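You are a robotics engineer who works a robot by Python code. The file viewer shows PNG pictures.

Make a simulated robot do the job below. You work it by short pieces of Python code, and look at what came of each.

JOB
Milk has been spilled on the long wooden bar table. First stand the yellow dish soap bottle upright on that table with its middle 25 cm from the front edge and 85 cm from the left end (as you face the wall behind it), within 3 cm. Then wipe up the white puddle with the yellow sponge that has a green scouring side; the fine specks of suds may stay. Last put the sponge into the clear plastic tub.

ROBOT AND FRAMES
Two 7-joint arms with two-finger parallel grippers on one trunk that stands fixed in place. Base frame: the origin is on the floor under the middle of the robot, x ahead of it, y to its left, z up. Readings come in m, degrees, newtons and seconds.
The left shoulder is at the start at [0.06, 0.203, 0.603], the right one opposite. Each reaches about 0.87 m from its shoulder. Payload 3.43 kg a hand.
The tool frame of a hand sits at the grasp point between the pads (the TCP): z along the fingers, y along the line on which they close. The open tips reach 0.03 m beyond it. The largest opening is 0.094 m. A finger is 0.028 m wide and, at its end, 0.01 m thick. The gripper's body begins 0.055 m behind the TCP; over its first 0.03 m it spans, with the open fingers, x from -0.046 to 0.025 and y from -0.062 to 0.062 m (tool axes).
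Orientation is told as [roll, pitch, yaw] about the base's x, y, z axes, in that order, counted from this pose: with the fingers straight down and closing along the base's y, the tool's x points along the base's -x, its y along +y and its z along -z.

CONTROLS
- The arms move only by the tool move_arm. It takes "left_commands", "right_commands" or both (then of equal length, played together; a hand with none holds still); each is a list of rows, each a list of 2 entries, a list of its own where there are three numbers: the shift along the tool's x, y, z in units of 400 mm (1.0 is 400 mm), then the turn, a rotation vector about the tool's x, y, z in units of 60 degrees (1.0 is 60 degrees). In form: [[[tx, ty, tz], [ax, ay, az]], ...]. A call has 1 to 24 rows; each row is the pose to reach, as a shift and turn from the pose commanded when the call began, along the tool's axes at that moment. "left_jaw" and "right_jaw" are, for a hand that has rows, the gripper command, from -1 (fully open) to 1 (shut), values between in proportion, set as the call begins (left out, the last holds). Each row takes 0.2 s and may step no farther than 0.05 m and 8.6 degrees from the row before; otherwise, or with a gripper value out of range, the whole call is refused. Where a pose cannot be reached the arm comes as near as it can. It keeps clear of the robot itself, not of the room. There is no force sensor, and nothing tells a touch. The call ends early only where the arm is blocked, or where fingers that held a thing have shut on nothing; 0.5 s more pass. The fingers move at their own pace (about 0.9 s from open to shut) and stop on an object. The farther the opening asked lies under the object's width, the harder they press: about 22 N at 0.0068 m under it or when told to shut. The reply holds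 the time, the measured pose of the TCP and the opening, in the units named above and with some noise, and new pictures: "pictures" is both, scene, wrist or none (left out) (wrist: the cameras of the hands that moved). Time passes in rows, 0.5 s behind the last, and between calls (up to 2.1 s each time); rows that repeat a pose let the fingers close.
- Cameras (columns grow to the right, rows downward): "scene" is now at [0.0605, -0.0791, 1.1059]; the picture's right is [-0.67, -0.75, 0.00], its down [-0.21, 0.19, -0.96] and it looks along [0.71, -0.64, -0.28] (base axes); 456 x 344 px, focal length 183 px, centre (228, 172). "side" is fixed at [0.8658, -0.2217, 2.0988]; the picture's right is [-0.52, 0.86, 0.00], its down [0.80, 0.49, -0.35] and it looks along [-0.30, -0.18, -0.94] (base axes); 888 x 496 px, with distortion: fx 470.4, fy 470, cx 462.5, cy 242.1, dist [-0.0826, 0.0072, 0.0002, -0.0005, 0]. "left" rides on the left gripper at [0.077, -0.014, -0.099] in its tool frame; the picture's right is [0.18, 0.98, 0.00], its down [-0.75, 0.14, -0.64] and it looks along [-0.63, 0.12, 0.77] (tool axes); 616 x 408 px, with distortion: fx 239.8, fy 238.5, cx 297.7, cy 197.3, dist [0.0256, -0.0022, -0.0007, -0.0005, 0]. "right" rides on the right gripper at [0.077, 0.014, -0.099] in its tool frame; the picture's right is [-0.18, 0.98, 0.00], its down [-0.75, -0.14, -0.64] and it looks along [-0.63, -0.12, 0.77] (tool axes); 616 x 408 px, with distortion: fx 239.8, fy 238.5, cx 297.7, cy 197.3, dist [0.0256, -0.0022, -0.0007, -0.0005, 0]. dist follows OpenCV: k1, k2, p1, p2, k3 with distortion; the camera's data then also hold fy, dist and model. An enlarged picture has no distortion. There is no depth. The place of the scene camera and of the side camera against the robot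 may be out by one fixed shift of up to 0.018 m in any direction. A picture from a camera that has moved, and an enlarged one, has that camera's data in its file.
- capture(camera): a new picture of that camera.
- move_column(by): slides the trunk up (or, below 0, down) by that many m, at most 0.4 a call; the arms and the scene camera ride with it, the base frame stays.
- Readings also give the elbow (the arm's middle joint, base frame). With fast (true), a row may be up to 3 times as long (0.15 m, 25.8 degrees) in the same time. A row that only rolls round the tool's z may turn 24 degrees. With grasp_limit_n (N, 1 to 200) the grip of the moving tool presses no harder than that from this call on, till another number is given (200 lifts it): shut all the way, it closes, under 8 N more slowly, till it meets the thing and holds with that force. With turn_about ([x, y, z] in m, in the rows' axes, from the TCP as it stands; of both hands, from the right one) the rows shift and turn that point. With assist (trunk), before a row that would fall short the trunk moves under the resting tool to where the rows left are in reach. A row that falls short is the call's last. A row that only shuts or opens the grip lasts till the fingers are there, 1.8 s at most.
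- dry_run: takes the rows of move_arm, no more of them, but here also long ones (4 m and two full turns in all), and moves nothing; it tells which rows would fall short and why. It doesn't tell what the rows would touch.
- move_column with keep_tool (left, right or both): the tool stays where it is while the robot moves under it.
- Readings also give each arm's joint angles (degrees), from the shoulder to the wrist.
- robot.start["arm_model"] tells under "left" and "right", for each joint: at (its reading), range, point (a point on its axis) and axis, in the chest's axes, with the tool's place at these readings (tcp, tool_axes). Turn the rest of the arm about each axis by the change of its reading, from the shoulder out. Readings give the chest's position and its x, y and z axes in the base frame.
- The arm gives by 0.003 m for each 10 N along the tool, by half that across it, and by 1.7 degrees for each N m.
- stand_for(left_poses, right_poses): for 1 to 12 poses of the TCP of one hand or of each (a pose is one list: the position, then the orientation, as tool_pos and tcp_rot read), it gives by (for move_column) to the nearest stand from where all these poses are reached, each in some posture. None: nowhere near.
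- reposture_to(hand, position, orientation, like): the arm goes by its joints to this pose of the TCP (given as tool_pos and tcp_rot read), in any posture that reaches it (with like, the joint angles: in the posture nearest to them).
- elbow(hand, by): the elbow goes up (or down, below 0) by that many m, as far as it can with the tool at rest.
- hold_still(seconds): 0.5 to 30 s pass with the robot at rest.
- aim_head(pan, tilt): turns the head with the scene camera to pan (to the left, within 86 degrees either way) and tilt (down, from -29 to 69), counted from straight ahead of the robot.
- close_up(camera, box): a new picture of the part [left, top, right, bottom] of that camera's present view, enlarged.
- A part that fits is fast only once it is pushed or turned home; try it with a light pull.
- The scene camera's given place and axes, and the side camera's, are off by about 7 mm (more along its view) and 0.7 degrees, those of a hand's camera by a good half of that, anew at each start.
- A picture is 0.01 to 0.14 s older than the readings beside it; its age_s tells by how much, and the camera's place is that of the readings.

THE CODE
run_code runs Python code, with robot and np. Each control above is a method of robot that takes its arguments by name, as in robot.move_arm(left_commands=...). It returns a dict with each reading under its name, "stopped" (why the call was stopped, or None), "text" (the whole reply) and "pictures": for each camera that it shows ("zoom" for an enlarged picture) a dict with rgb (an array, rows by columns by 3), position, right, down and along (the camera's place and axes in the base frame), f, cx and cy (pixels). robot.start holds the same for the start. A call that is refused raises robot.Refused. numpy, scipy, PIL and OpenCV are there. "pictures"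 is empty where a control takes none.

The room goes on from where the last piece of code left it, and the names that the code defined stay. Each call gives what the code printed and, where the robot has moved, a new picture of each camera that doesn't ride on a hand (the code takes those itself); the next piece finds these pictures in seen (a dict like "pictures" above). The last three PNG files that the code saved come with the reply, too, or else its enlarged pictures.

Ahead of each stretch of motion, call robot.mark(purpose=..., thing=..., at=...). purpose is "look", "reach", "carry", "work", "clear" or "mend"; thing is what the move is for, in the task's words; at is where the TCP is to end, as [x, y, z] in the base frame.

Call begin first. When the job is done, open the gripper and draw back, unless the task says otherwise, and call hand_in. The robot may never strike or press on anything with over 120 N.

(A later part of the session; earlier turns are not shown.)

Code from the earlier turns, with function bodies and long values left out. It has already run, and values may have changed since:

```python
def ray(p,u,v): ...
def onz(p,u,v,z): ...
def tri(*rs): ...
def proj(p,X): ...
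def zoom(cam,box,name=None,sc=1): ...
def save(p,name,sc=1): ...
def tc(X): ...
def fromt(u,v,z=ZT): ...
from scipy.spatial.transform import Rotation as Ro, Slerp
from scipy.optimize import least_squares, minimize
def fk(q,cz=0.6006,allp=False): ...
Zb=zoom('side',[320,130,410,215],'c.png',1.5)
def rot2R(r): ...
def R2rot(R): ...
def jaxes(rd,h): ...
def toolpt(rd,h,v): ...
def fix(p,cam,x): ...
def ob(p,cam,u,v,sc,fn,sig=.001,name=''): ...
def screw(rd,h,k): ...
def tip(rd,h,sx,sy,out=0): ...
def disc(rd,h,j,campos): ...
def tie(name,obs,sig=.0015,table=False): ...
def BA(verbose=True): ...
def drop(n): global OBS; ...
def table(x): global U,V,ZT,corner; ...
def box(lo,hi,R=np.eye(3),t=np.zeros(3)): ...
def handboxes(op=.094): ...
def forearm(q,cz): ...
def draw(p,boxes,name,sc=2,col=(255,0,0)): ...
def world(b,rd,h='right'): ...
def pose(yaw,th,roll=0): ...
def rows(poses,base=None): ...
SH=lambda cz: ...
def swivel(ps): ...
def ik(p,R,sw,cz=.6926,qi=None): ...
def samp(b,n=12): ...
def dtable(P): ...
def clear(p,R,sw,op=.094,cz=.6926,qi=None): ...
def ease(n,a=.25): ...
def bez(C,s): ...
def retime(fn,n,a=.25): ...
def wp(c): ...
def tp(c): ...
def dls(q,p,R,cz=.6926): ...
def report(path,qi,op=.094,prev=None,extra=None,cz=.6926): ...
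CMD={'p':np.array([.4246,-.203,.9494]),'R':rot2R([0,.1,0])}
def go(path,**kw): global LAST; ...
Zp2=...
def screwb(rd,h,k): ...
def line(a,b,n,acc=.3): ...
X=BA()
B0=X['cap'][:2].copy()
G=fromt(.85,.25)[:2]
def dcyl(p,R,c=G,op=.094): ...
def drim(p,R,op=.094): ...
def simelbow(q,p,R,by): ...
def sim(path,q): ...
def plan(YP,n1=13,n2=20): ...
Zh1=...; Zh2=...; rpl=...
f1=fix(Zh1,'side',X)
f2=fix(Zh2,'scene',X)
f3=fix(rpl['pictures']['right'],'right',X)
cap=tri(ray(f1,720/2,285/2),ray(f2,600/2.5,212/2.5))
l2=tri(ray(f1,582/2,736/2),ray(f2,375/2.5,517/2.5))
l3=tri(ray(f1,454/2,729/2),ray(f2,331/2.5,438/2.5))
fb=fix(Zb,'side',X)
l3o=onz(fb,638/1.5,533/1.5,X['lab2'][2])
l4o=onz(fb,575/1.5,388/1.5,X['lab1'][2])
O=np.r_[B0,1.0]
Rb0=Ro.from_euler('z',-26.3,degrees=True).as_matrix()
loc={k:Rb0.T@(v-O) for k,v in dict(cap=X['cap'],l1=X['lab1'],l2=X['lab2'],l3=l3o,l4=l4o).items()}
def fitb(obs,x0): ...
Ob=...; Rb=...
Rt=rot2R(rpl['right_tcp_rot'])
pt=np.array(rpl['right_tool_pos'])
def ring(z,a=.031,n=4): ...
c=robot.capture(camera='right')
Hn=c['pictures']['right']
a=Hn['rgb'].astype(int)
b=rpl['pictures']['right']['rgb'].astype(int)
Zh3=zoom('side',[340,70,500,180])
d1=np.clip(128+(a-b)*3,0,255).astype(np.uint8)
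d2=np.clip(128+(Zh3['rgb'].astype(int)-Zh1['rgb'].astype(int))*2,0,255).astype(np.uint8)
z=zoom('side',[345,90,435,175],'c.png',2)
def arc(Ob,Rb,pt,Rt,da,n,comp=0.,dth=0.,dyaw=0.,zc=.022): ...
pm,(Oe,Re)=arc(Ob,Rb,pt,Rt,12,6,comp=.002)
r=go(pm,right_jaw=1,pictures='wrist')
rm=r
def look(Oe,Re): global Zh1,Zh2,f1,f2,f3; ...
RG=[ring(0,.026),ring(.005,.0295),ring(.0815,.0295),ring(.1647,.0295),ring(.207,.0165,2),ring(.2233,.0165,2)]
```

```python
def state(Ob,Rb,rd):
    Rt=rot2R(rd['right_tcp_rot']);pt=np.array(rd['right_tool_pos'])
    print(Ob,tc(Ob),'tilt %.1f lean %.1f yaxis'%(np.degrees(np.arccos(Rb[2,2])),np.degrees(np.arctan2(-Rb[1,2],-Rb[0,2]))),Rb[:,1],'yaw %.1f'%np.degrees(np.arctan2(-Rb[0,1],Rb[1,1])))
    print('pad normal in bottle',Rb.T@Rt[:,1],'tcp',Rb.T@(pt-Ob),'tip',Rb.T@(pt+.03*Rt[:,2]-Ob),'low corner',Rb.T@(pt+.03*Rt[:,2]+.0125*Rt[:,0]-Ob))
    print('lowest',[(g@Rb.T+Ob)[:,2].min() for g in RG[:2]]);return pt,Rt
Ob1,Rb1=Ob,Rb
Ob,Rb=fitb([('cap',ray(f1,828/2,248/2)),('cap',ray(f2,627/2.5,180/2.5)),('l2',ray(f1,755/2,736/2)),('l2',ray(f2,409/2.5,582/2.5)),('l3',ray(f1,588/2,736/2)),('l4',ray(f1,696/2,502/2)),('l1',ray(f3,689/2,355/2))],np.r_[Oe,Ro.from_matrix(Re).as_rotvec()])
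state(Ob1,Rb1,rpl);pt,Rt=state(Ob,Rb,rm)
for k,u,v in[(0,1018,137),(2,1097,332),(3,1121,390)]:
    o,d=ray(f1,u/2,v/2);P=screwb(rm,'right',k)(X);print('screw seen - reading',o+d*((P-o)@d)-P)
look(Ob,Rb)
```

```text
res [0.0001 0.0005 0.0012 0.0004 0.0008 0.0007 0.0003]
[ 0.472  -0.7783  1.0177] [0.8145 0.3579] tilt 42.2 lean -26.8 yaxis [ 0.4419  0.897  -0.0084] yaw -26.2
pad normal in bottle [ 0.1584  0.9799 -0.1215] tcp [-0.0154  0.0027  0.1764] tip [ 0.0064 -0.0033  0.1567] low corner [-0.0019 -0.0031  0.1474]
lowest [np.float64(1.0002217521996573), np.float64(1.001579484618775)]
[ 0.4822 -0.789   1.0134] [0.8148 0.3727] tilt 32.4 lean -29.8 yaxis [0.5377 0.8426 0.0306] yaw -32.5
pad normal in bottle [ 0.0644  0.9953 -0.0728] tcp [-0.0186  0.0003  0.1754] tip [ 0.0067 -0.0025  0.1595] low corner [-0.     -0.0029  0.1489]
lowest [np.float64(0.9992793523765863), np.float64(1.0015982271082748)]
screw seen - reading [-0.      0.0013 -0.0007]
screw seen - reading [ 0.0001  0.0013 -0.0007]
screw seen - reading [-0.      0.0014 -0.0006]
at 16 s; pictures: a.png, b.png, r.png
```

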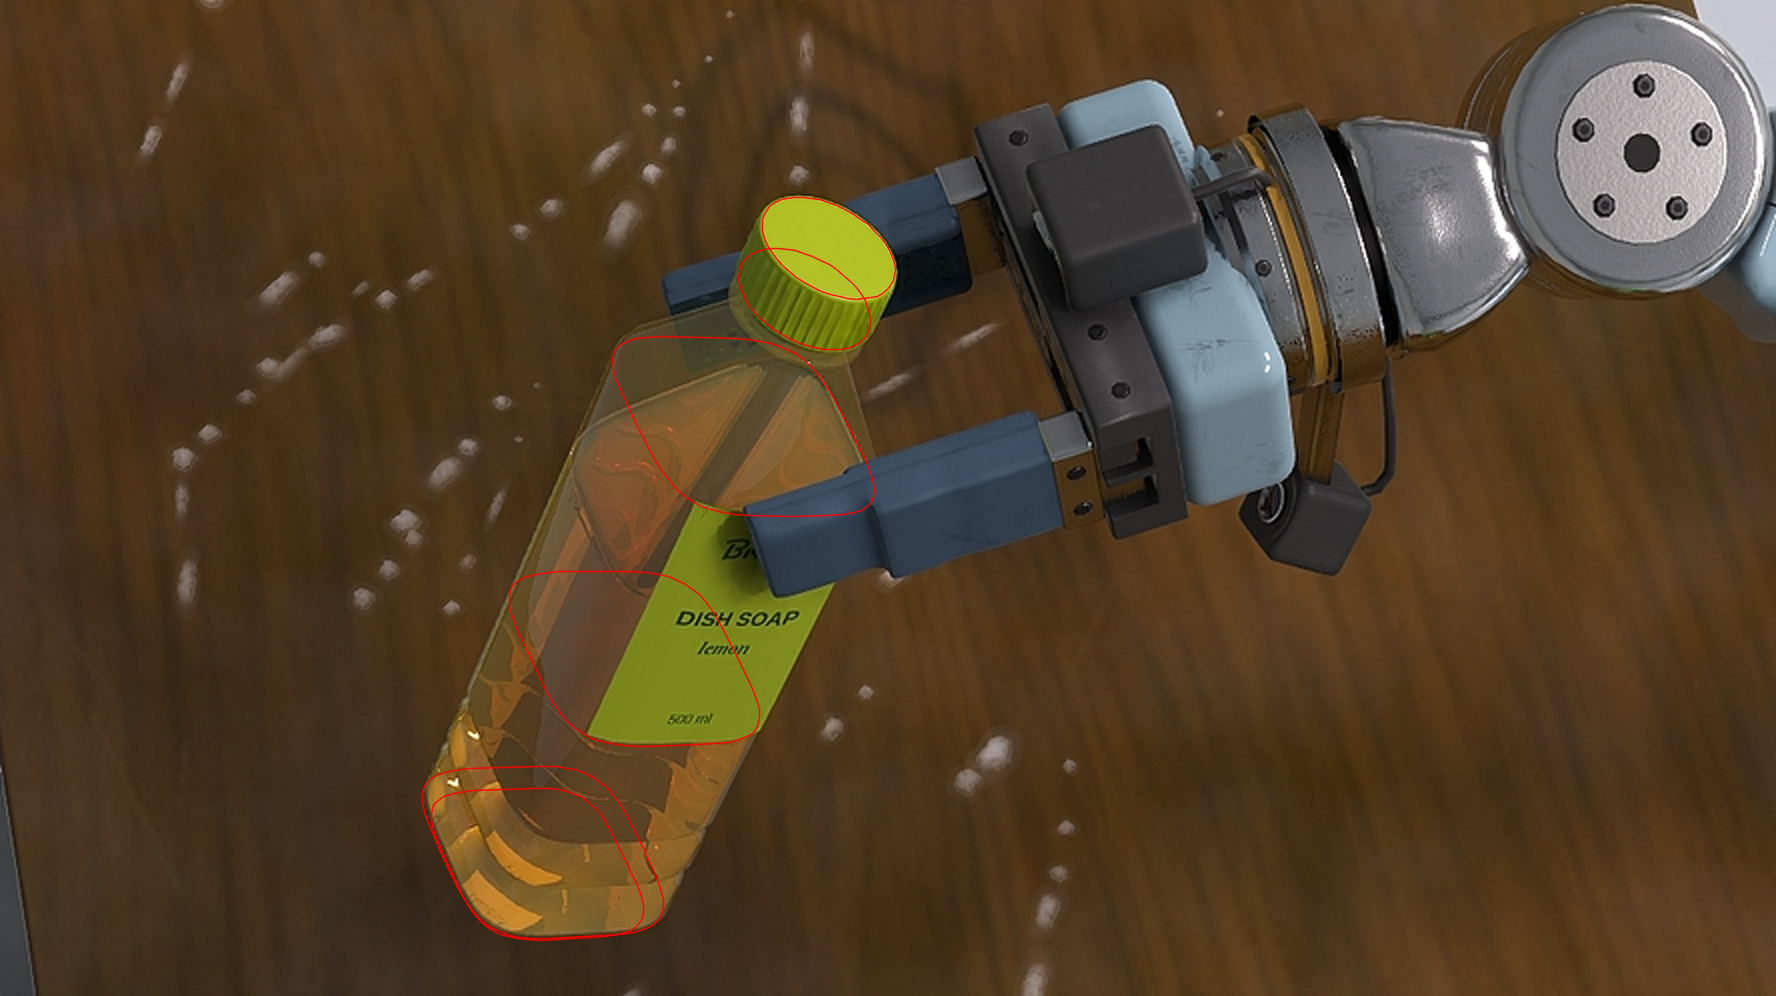

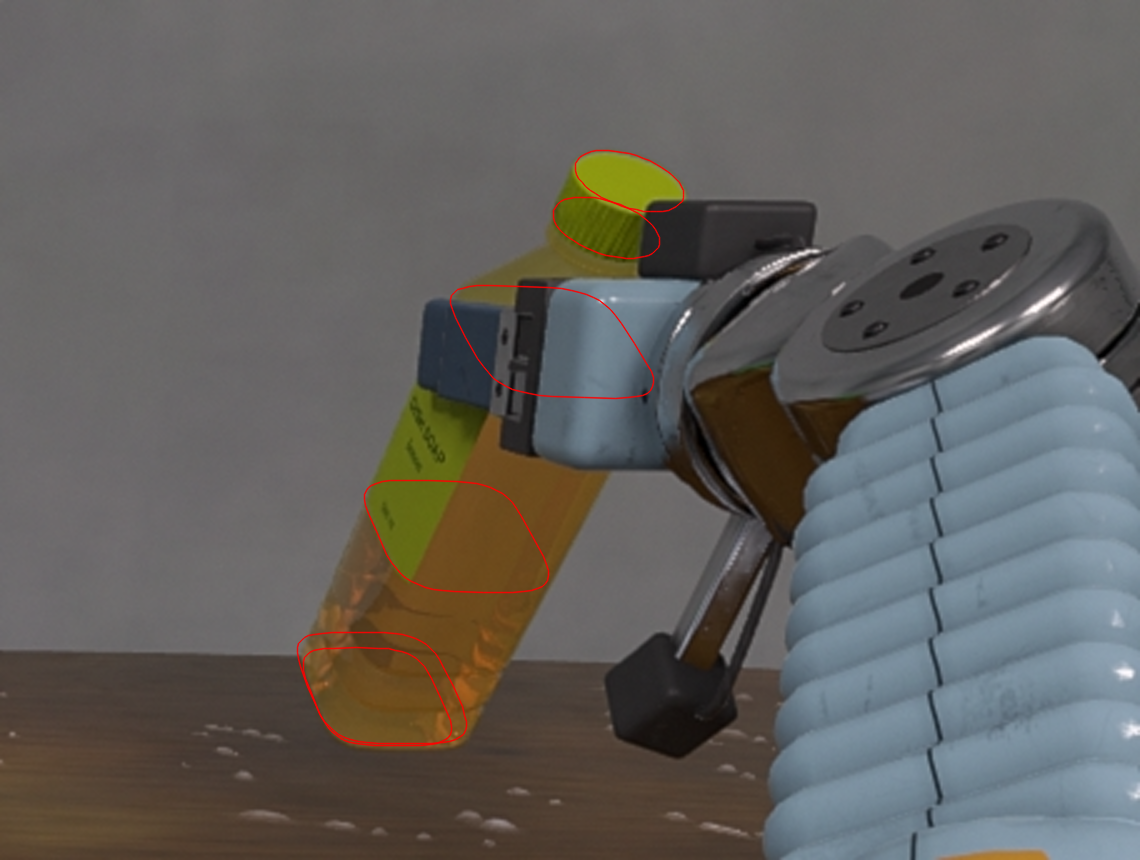

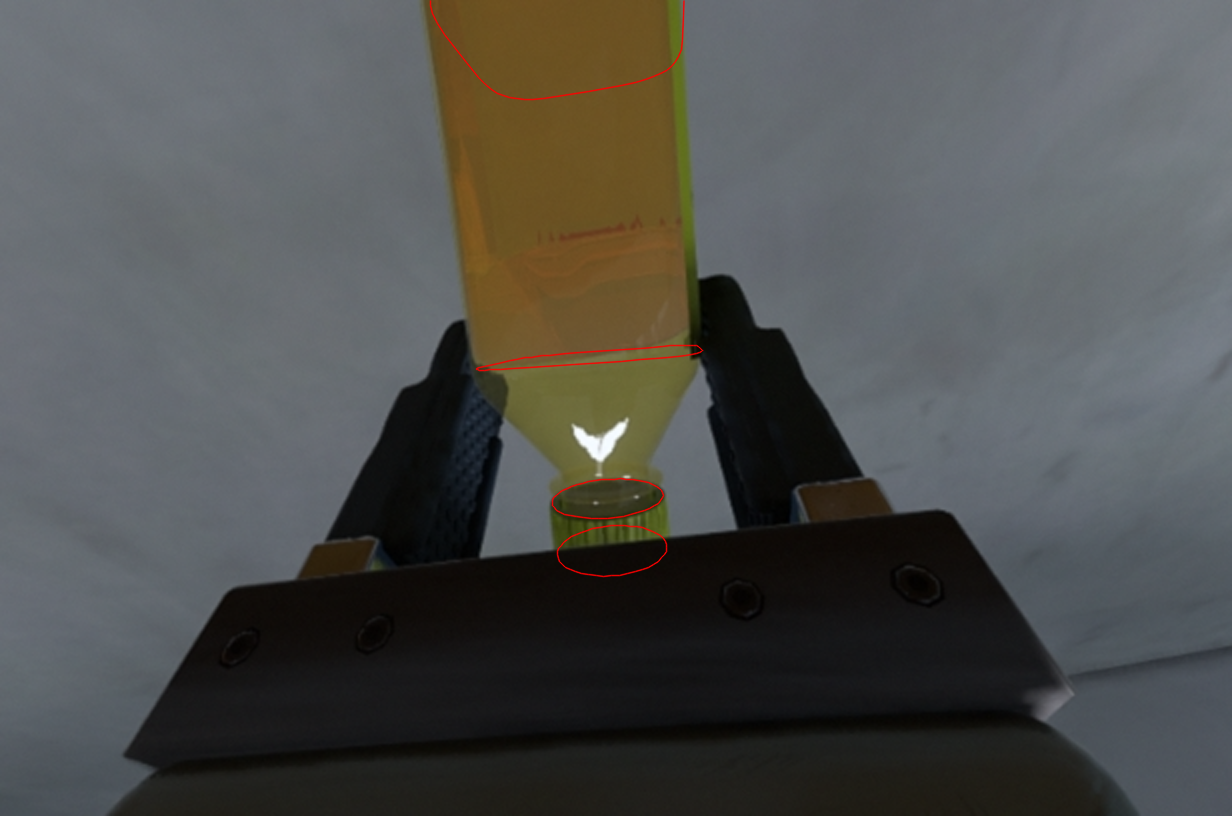

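```python
dl=-.009*CMD['R'][:,2]+[0,0,.004]
pm=line((CMD['p'],CMD['R']),(CMD['p']+dl,CMD['R']),3)
robot.mark(purpose='mend',thing='yellow dish soap bottle',at=[float(a) for a in pm[-1][0]])
rm2=go(pm,right_jaw=1)
look(Ob+dl,Rb)
```

```text
stopped None t 17.6 pos [0.3787, -0.7271, 1.1538] err [-0.0035 -0.0002  0.0004] rot err [0.0879 0.0477 0.    ] open 0.0593
q [-18.4, 3.2, -79.0, 50.3, 45.5, 33.1, -47.7] sw 10 elbow [0.0967, -0.3443, 1.0073] trunk [-0.25, 0.0]
at 18 s; pictures: scene, side, a.png, b.png, r.png
```

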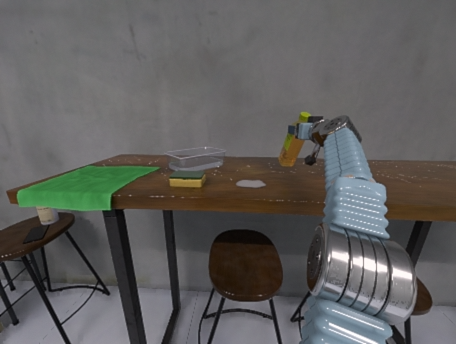

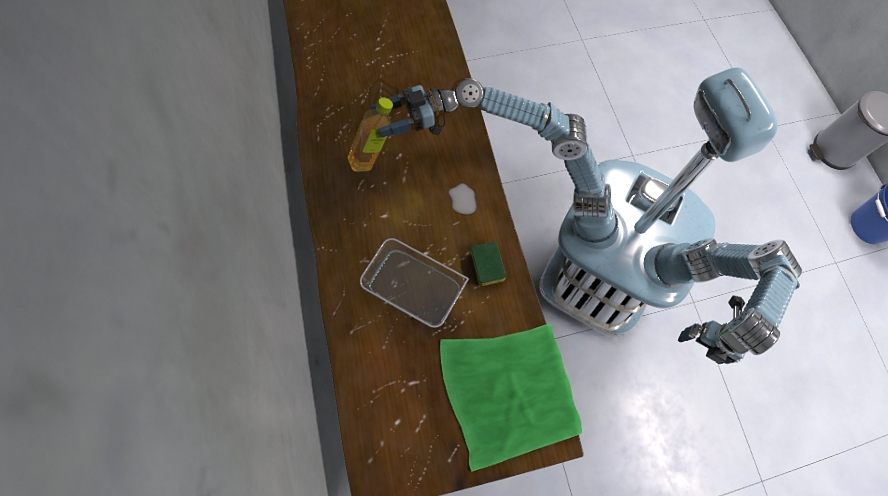

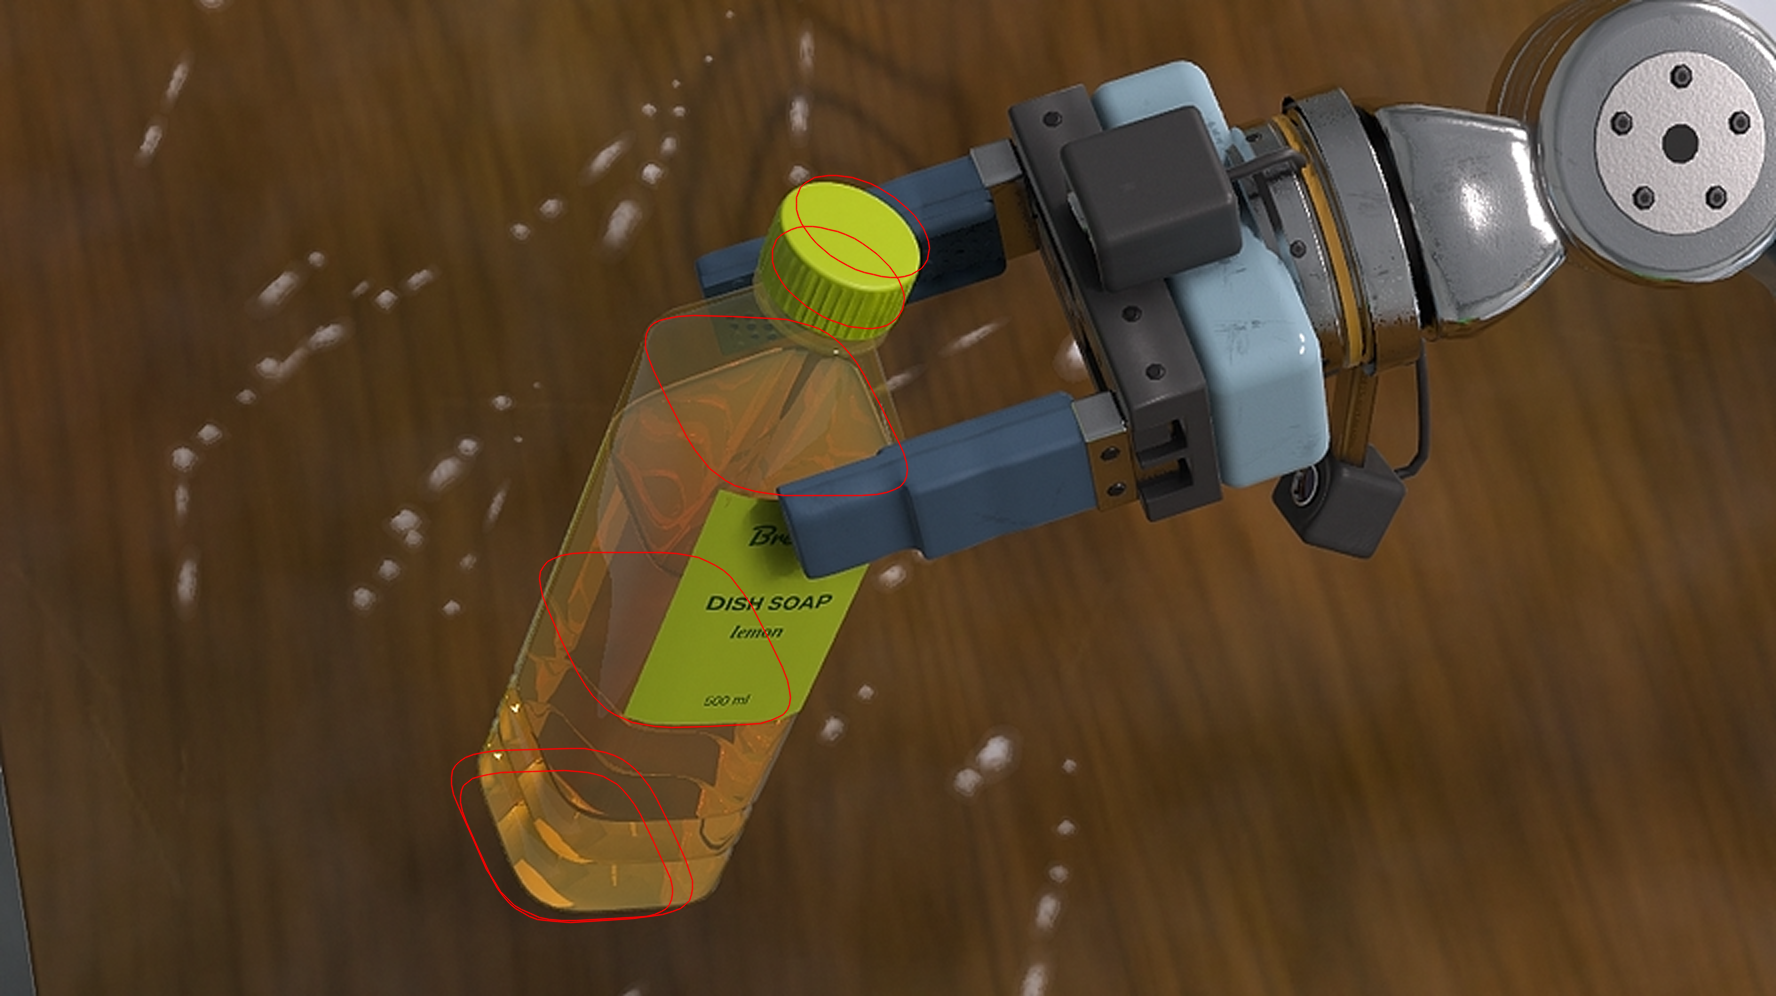

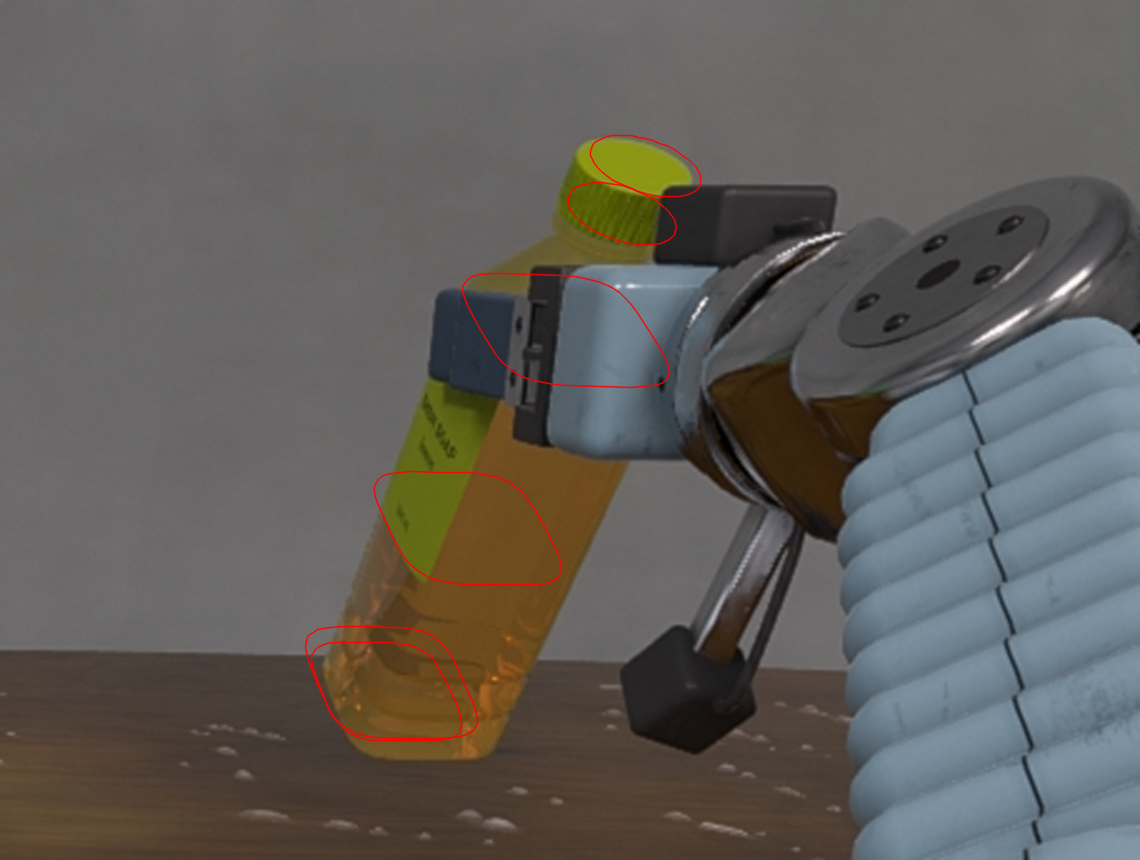

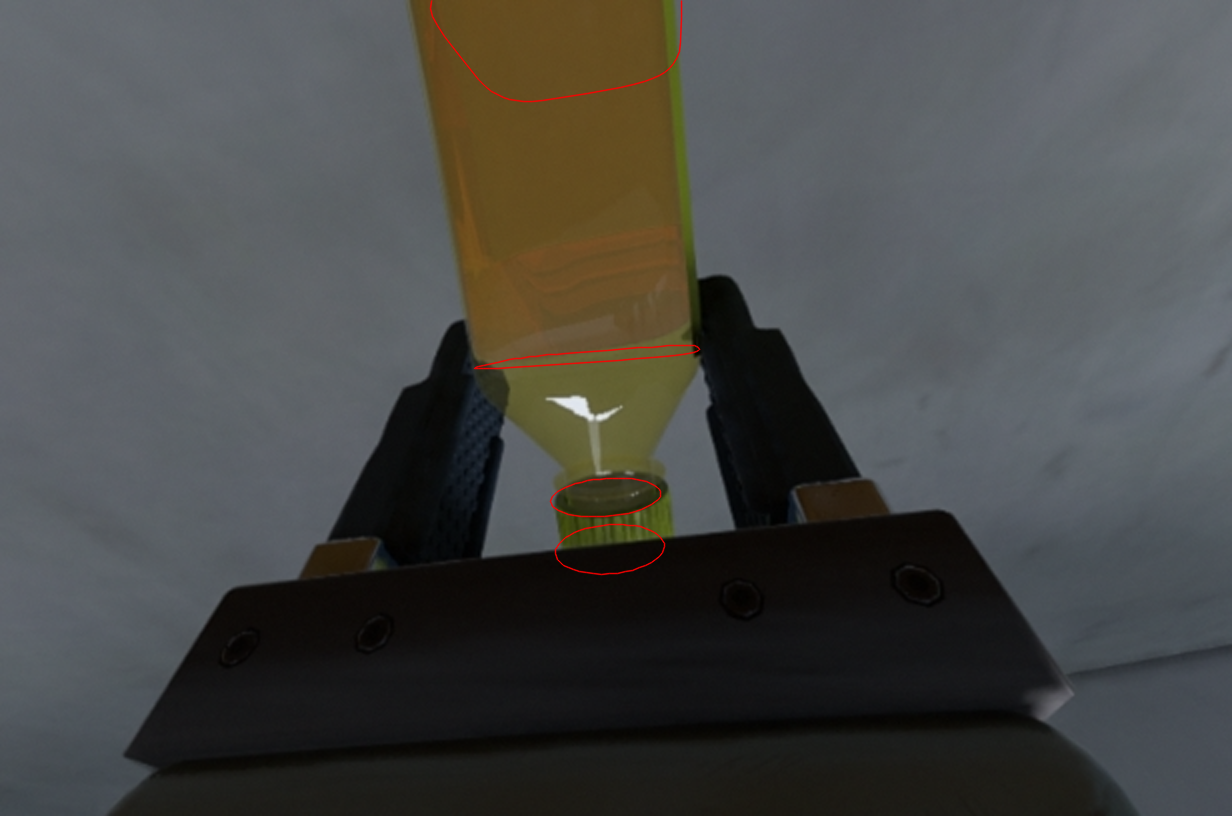

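```python
def refit(cs,cc,l2s,l2c,l3,l4,l1=None):
    o=[('cap',ray(f1,cs[0]/2,cs[1]/2)),('l2',ray(f1,l2s[0]/2,l2s[1]/2)),('l3',ray(f1,l3[0]/2,l3[1]/2))]
    if cc:o.append(('cap',ray(f2,cc[0]/2.5,cc[1]/2.5)))
    if l2c:o.append(('l2',ray(f2,l2c[0]/2.5,l2c[1]/2.5)))
    if l4:o.append(('l4',ray(f1,l4[0]/2,l4[1]/2)))
    if l1:o.append(('l1',ray(f3,l1[0]/2,l1[1]/2)))
    return fitb(o,np.r_[Ob,Ro.from_matrix(Rb).as_rotvec()])
def truepose(rd,scr):
    e=[]
    for k,(u,v) in zip((0,2,3),scr):
        o,d=ray(f1,u/2,v/2);P=screwb(rd,'right',k)(X);e.append(o+d*((P-o)@d)-P)
    q=dict(rd);q['right_tool_pos']=np.array(rd['right_tool_pos'])+np.mean(e,0);print('true tcp',q['right_tool_pos']);return q
rmt=truepose(rm,[(1018,137),(1097,332),(1121,390)]);state(Ob,Rb,rmt);Ob2,Rb2=Ob,Rb
Ob,Rb=refit((850,236),(634,166),(797,713),(424,582),(623,717),(719,490),(692,357))
pt,Rt=state(Ob,Rb,truepose(rm2,[(1052,119),(1132,314),(1156,372)]))
```

```text
true tcp [ 0.3877 -0.7321  1.1509]
[ 0.4822 -0.789   1.0134] [0.8148 0.3727] tilt 32.4 lean -29.8 yaxis [0.5377 0.8426 0.0306] yaw -32.5
pad normal in bottle [ 0.0644  0.9953 -0.0728] tcp [-0.0196  0.0014  0.1752] tip [ 0.0057 -0.0014  0.1593] low corner [-0.001  -0.0018  0.1487]
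lowest [np.float64(0.9992793523765863), np.float64(1.0015982271082748)]
res [0.0006 0.0006 0.0003 0.0009 0.0002 0.0002 0.0014]
true tcp [ 0.38   -0.7269  1.153 ]
[ 0.4673 -0.7821  1.0116] [0.8205 0.3574] tilt 29.2 lean -31.8 yaxis [0.5765 0.8164 0.0333] yaw -35.2
pad normal in bottle [ 0.0264  0.9983 -0.052 ] tcp [-0.0213 -0.0006  0.1738] tip [ 0.0049 -0.002   0.1592] low corner [-0.0012 -0.0024  0.1483]
lowest [np.float64(0.998708814986322), np.float64(1.0013366894442786)]
at 18 s; pictures: none, as the robot has not moved
```

```python
def upright(Ob,Rb):
    h=-Rb[:2,2]/np.linalg.norm(Rb[:2,2]);return Ob[:2]+.026*(1-Rb[2,2])*h
D=G-upright(Ob,Rb);print(D)
dl=np.r_[D*.45,.003]
pm=line((CMD['p'],CMD['R']),(CMD['p']+dl,CMD['R']),7)
robot.mark(purpose='mend',thing='yellow dish soap bottle',at=[float(a) for a in pm[-1][0]])
rm3=go(pm,right_jaw=1)
look(Ob+dl,Rb)
```

```text
[-0.0993  0.0572]
stopped None t 19.4 pos [0.3351, -0.7026, 1.1564] err [-0.0023 -0.0014 -0.    ] rot err [ 0.1445  0.1383 -0.1   ] open 0.0592
q [-7.3, -13.4, -43.1, 61.2, 1.3, 26.6, -26.3] sw 42 elbow [0.0107, -0.3509, 1.0034] trunk [-0.25, 0.0]
at 19 s; pictures: scene, side, a.png, b.png, r.png
```

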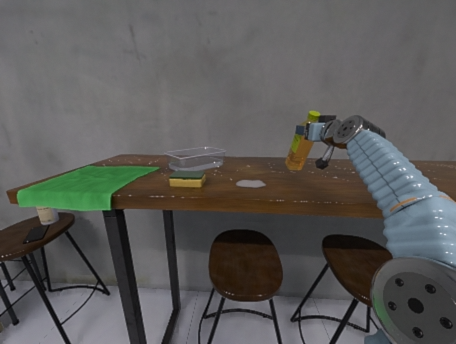

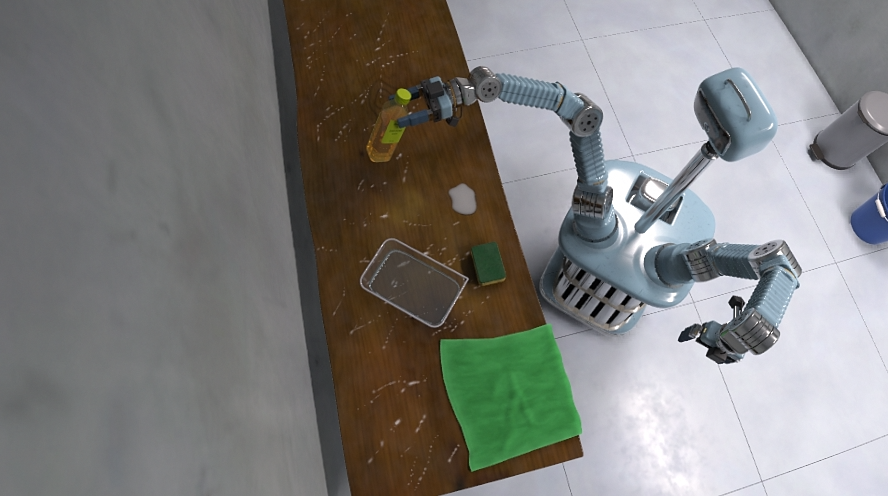

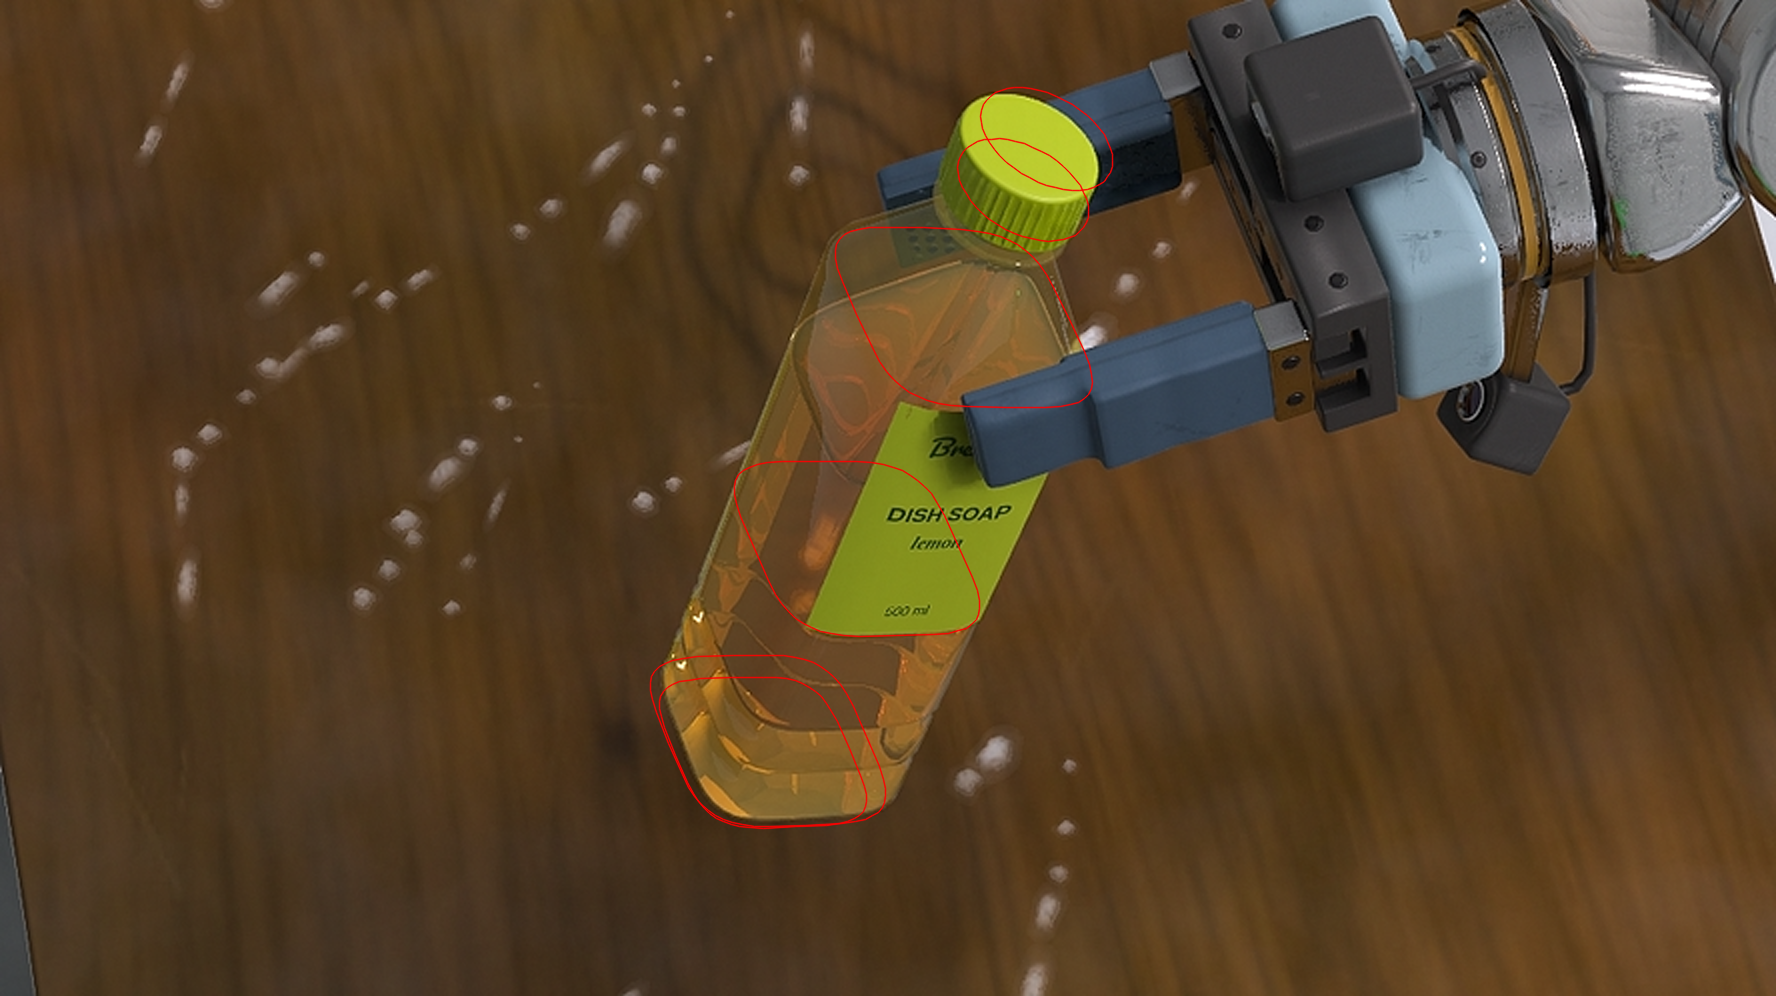

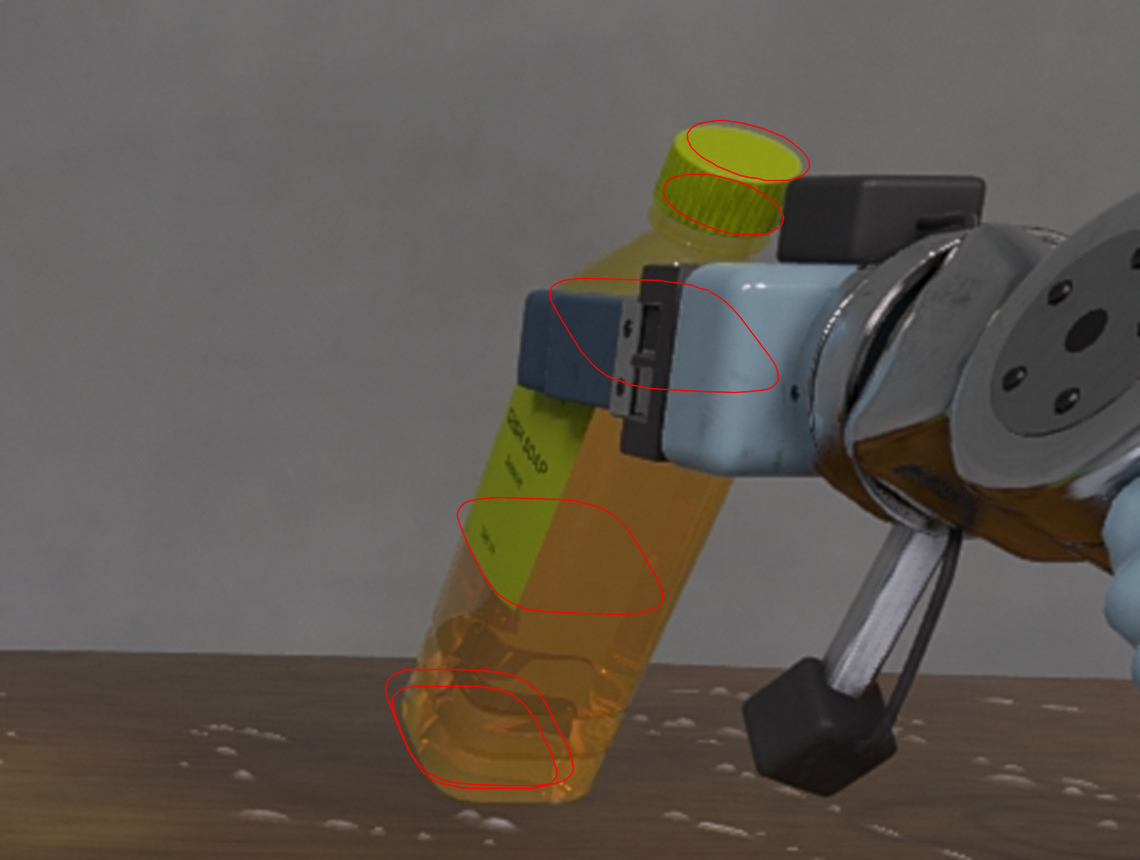

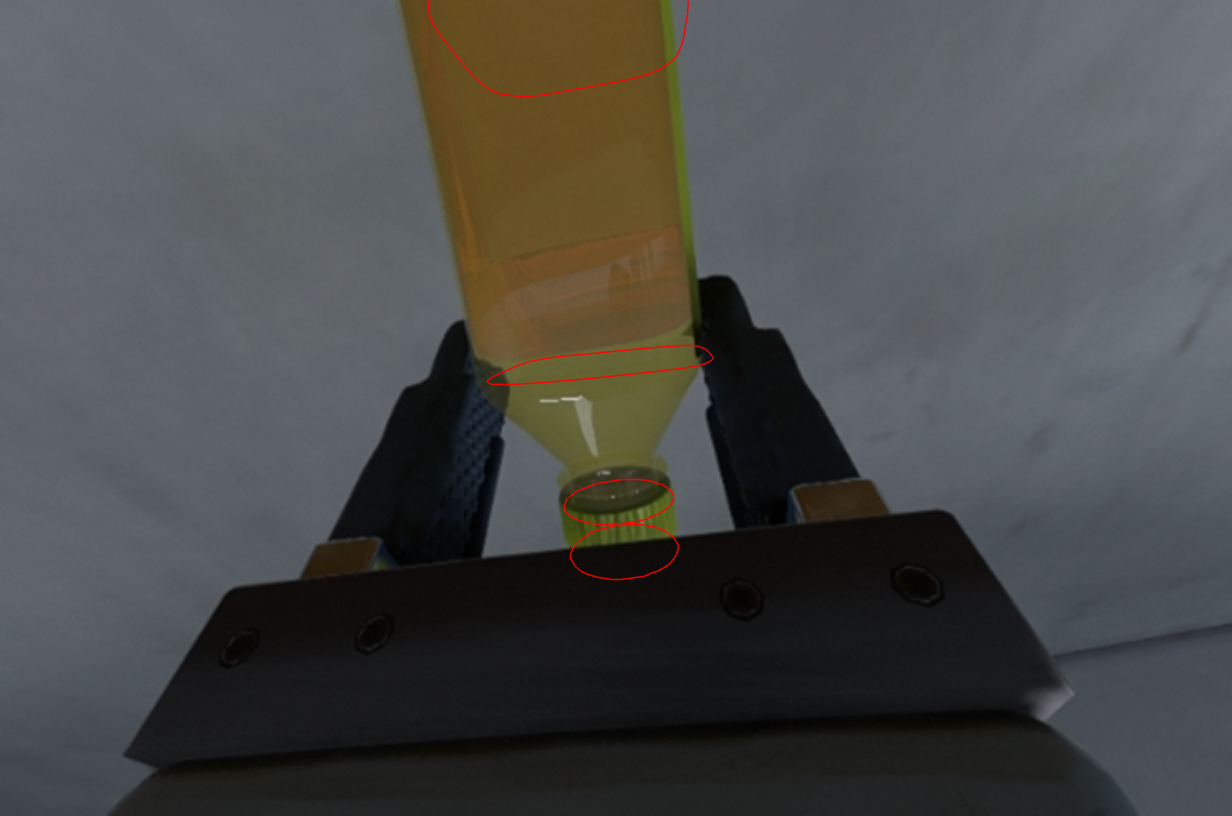

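```python
Ob=Ob+dl
Ob,Rb=refit((1029,149),(738,154),(981,621),(516,607),(806,627),(901,402),(693,350))
pt,Rt=state(Ob,Rb,truepose(rm3,[(1232,30),(1314,224),(1338,281)]))
print(G-upright(Ob,Rb))
```

```text
res [0.0007 0.0008 0.0005 0.0004 0.0016 0.0004 0.0014]
true tcp [ 0.3365 -0.7024  1.1555]
[ 0.4172 -0.7577  1.0095] [0.839  0.3047] tilt 26.8 lean -33.8 yaxis [0.583  0.8123 0.0166] yaw -35.7
pad normal in bottle [ 0.0307  0.999  -0.0335] tcp [-0.0216  0.0003  0.1744] tip [ 0.0052 -0.001   0.1608] low corner [-0.0005 -0.0012  0.1497]
lowest [np.float64(0.9976440076940235), np.float64(1.0005185200071656)]
[-0.0487  0.0326]
at 19 s; pictures: none, as the robot has not moved
```

```python
D=G-upright(Ob,Rb);dl=np.r_[D/np.linalg.norm(D)*.051,.005]
pm=line((CMD['p'],CMD['R']),(CMD['p']+dl,CMD['R']),7)
robot.mark(purpose='mend',thing='yellow dish soap bottle',at=[float(a) for a in pm[-1][0]])
rm4=go(pm,right_jaw=1)
def look(Oe,Re):
    global Zh1,Zh2,f1,f2,f3
    Zh1=zoom('side',[350,65,470,165]);Zh2=zoom('scene',[262,100,366,178]);H=robot.capture(camera='right')['pictures']['right']
    f1=fix(Zh1,'side',X);f2=fix(Zh2,'scene',X);f3=fix(H,'right',X)
    for f,n,s in((f1,'a.png',2),(f2,'b.png',2.5),(f3,'r.png',2)): draw(f,[g@Re.T+Oe for g in (RG if n!='r.png' else RG[2:])],n,s)
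look(Ob+dl,Rb)
```

```text
stopped None t 21.1 pos [0.2948, -0.6715, 1.1613] err [-0.0003  0.0013 -0.0001] rot err [0.1563 0.1248 0.    ] open 0.059
q [3.7, -21.3, -29.3, 68.8, -6.1, 27.3, -21.6] sw 50 elbow [-0.0354, -0.3286, 1.0019] trunk [-0.25, 0.0]
at 21 s; pictures: scene, side, a.png, b.png, r.png
```

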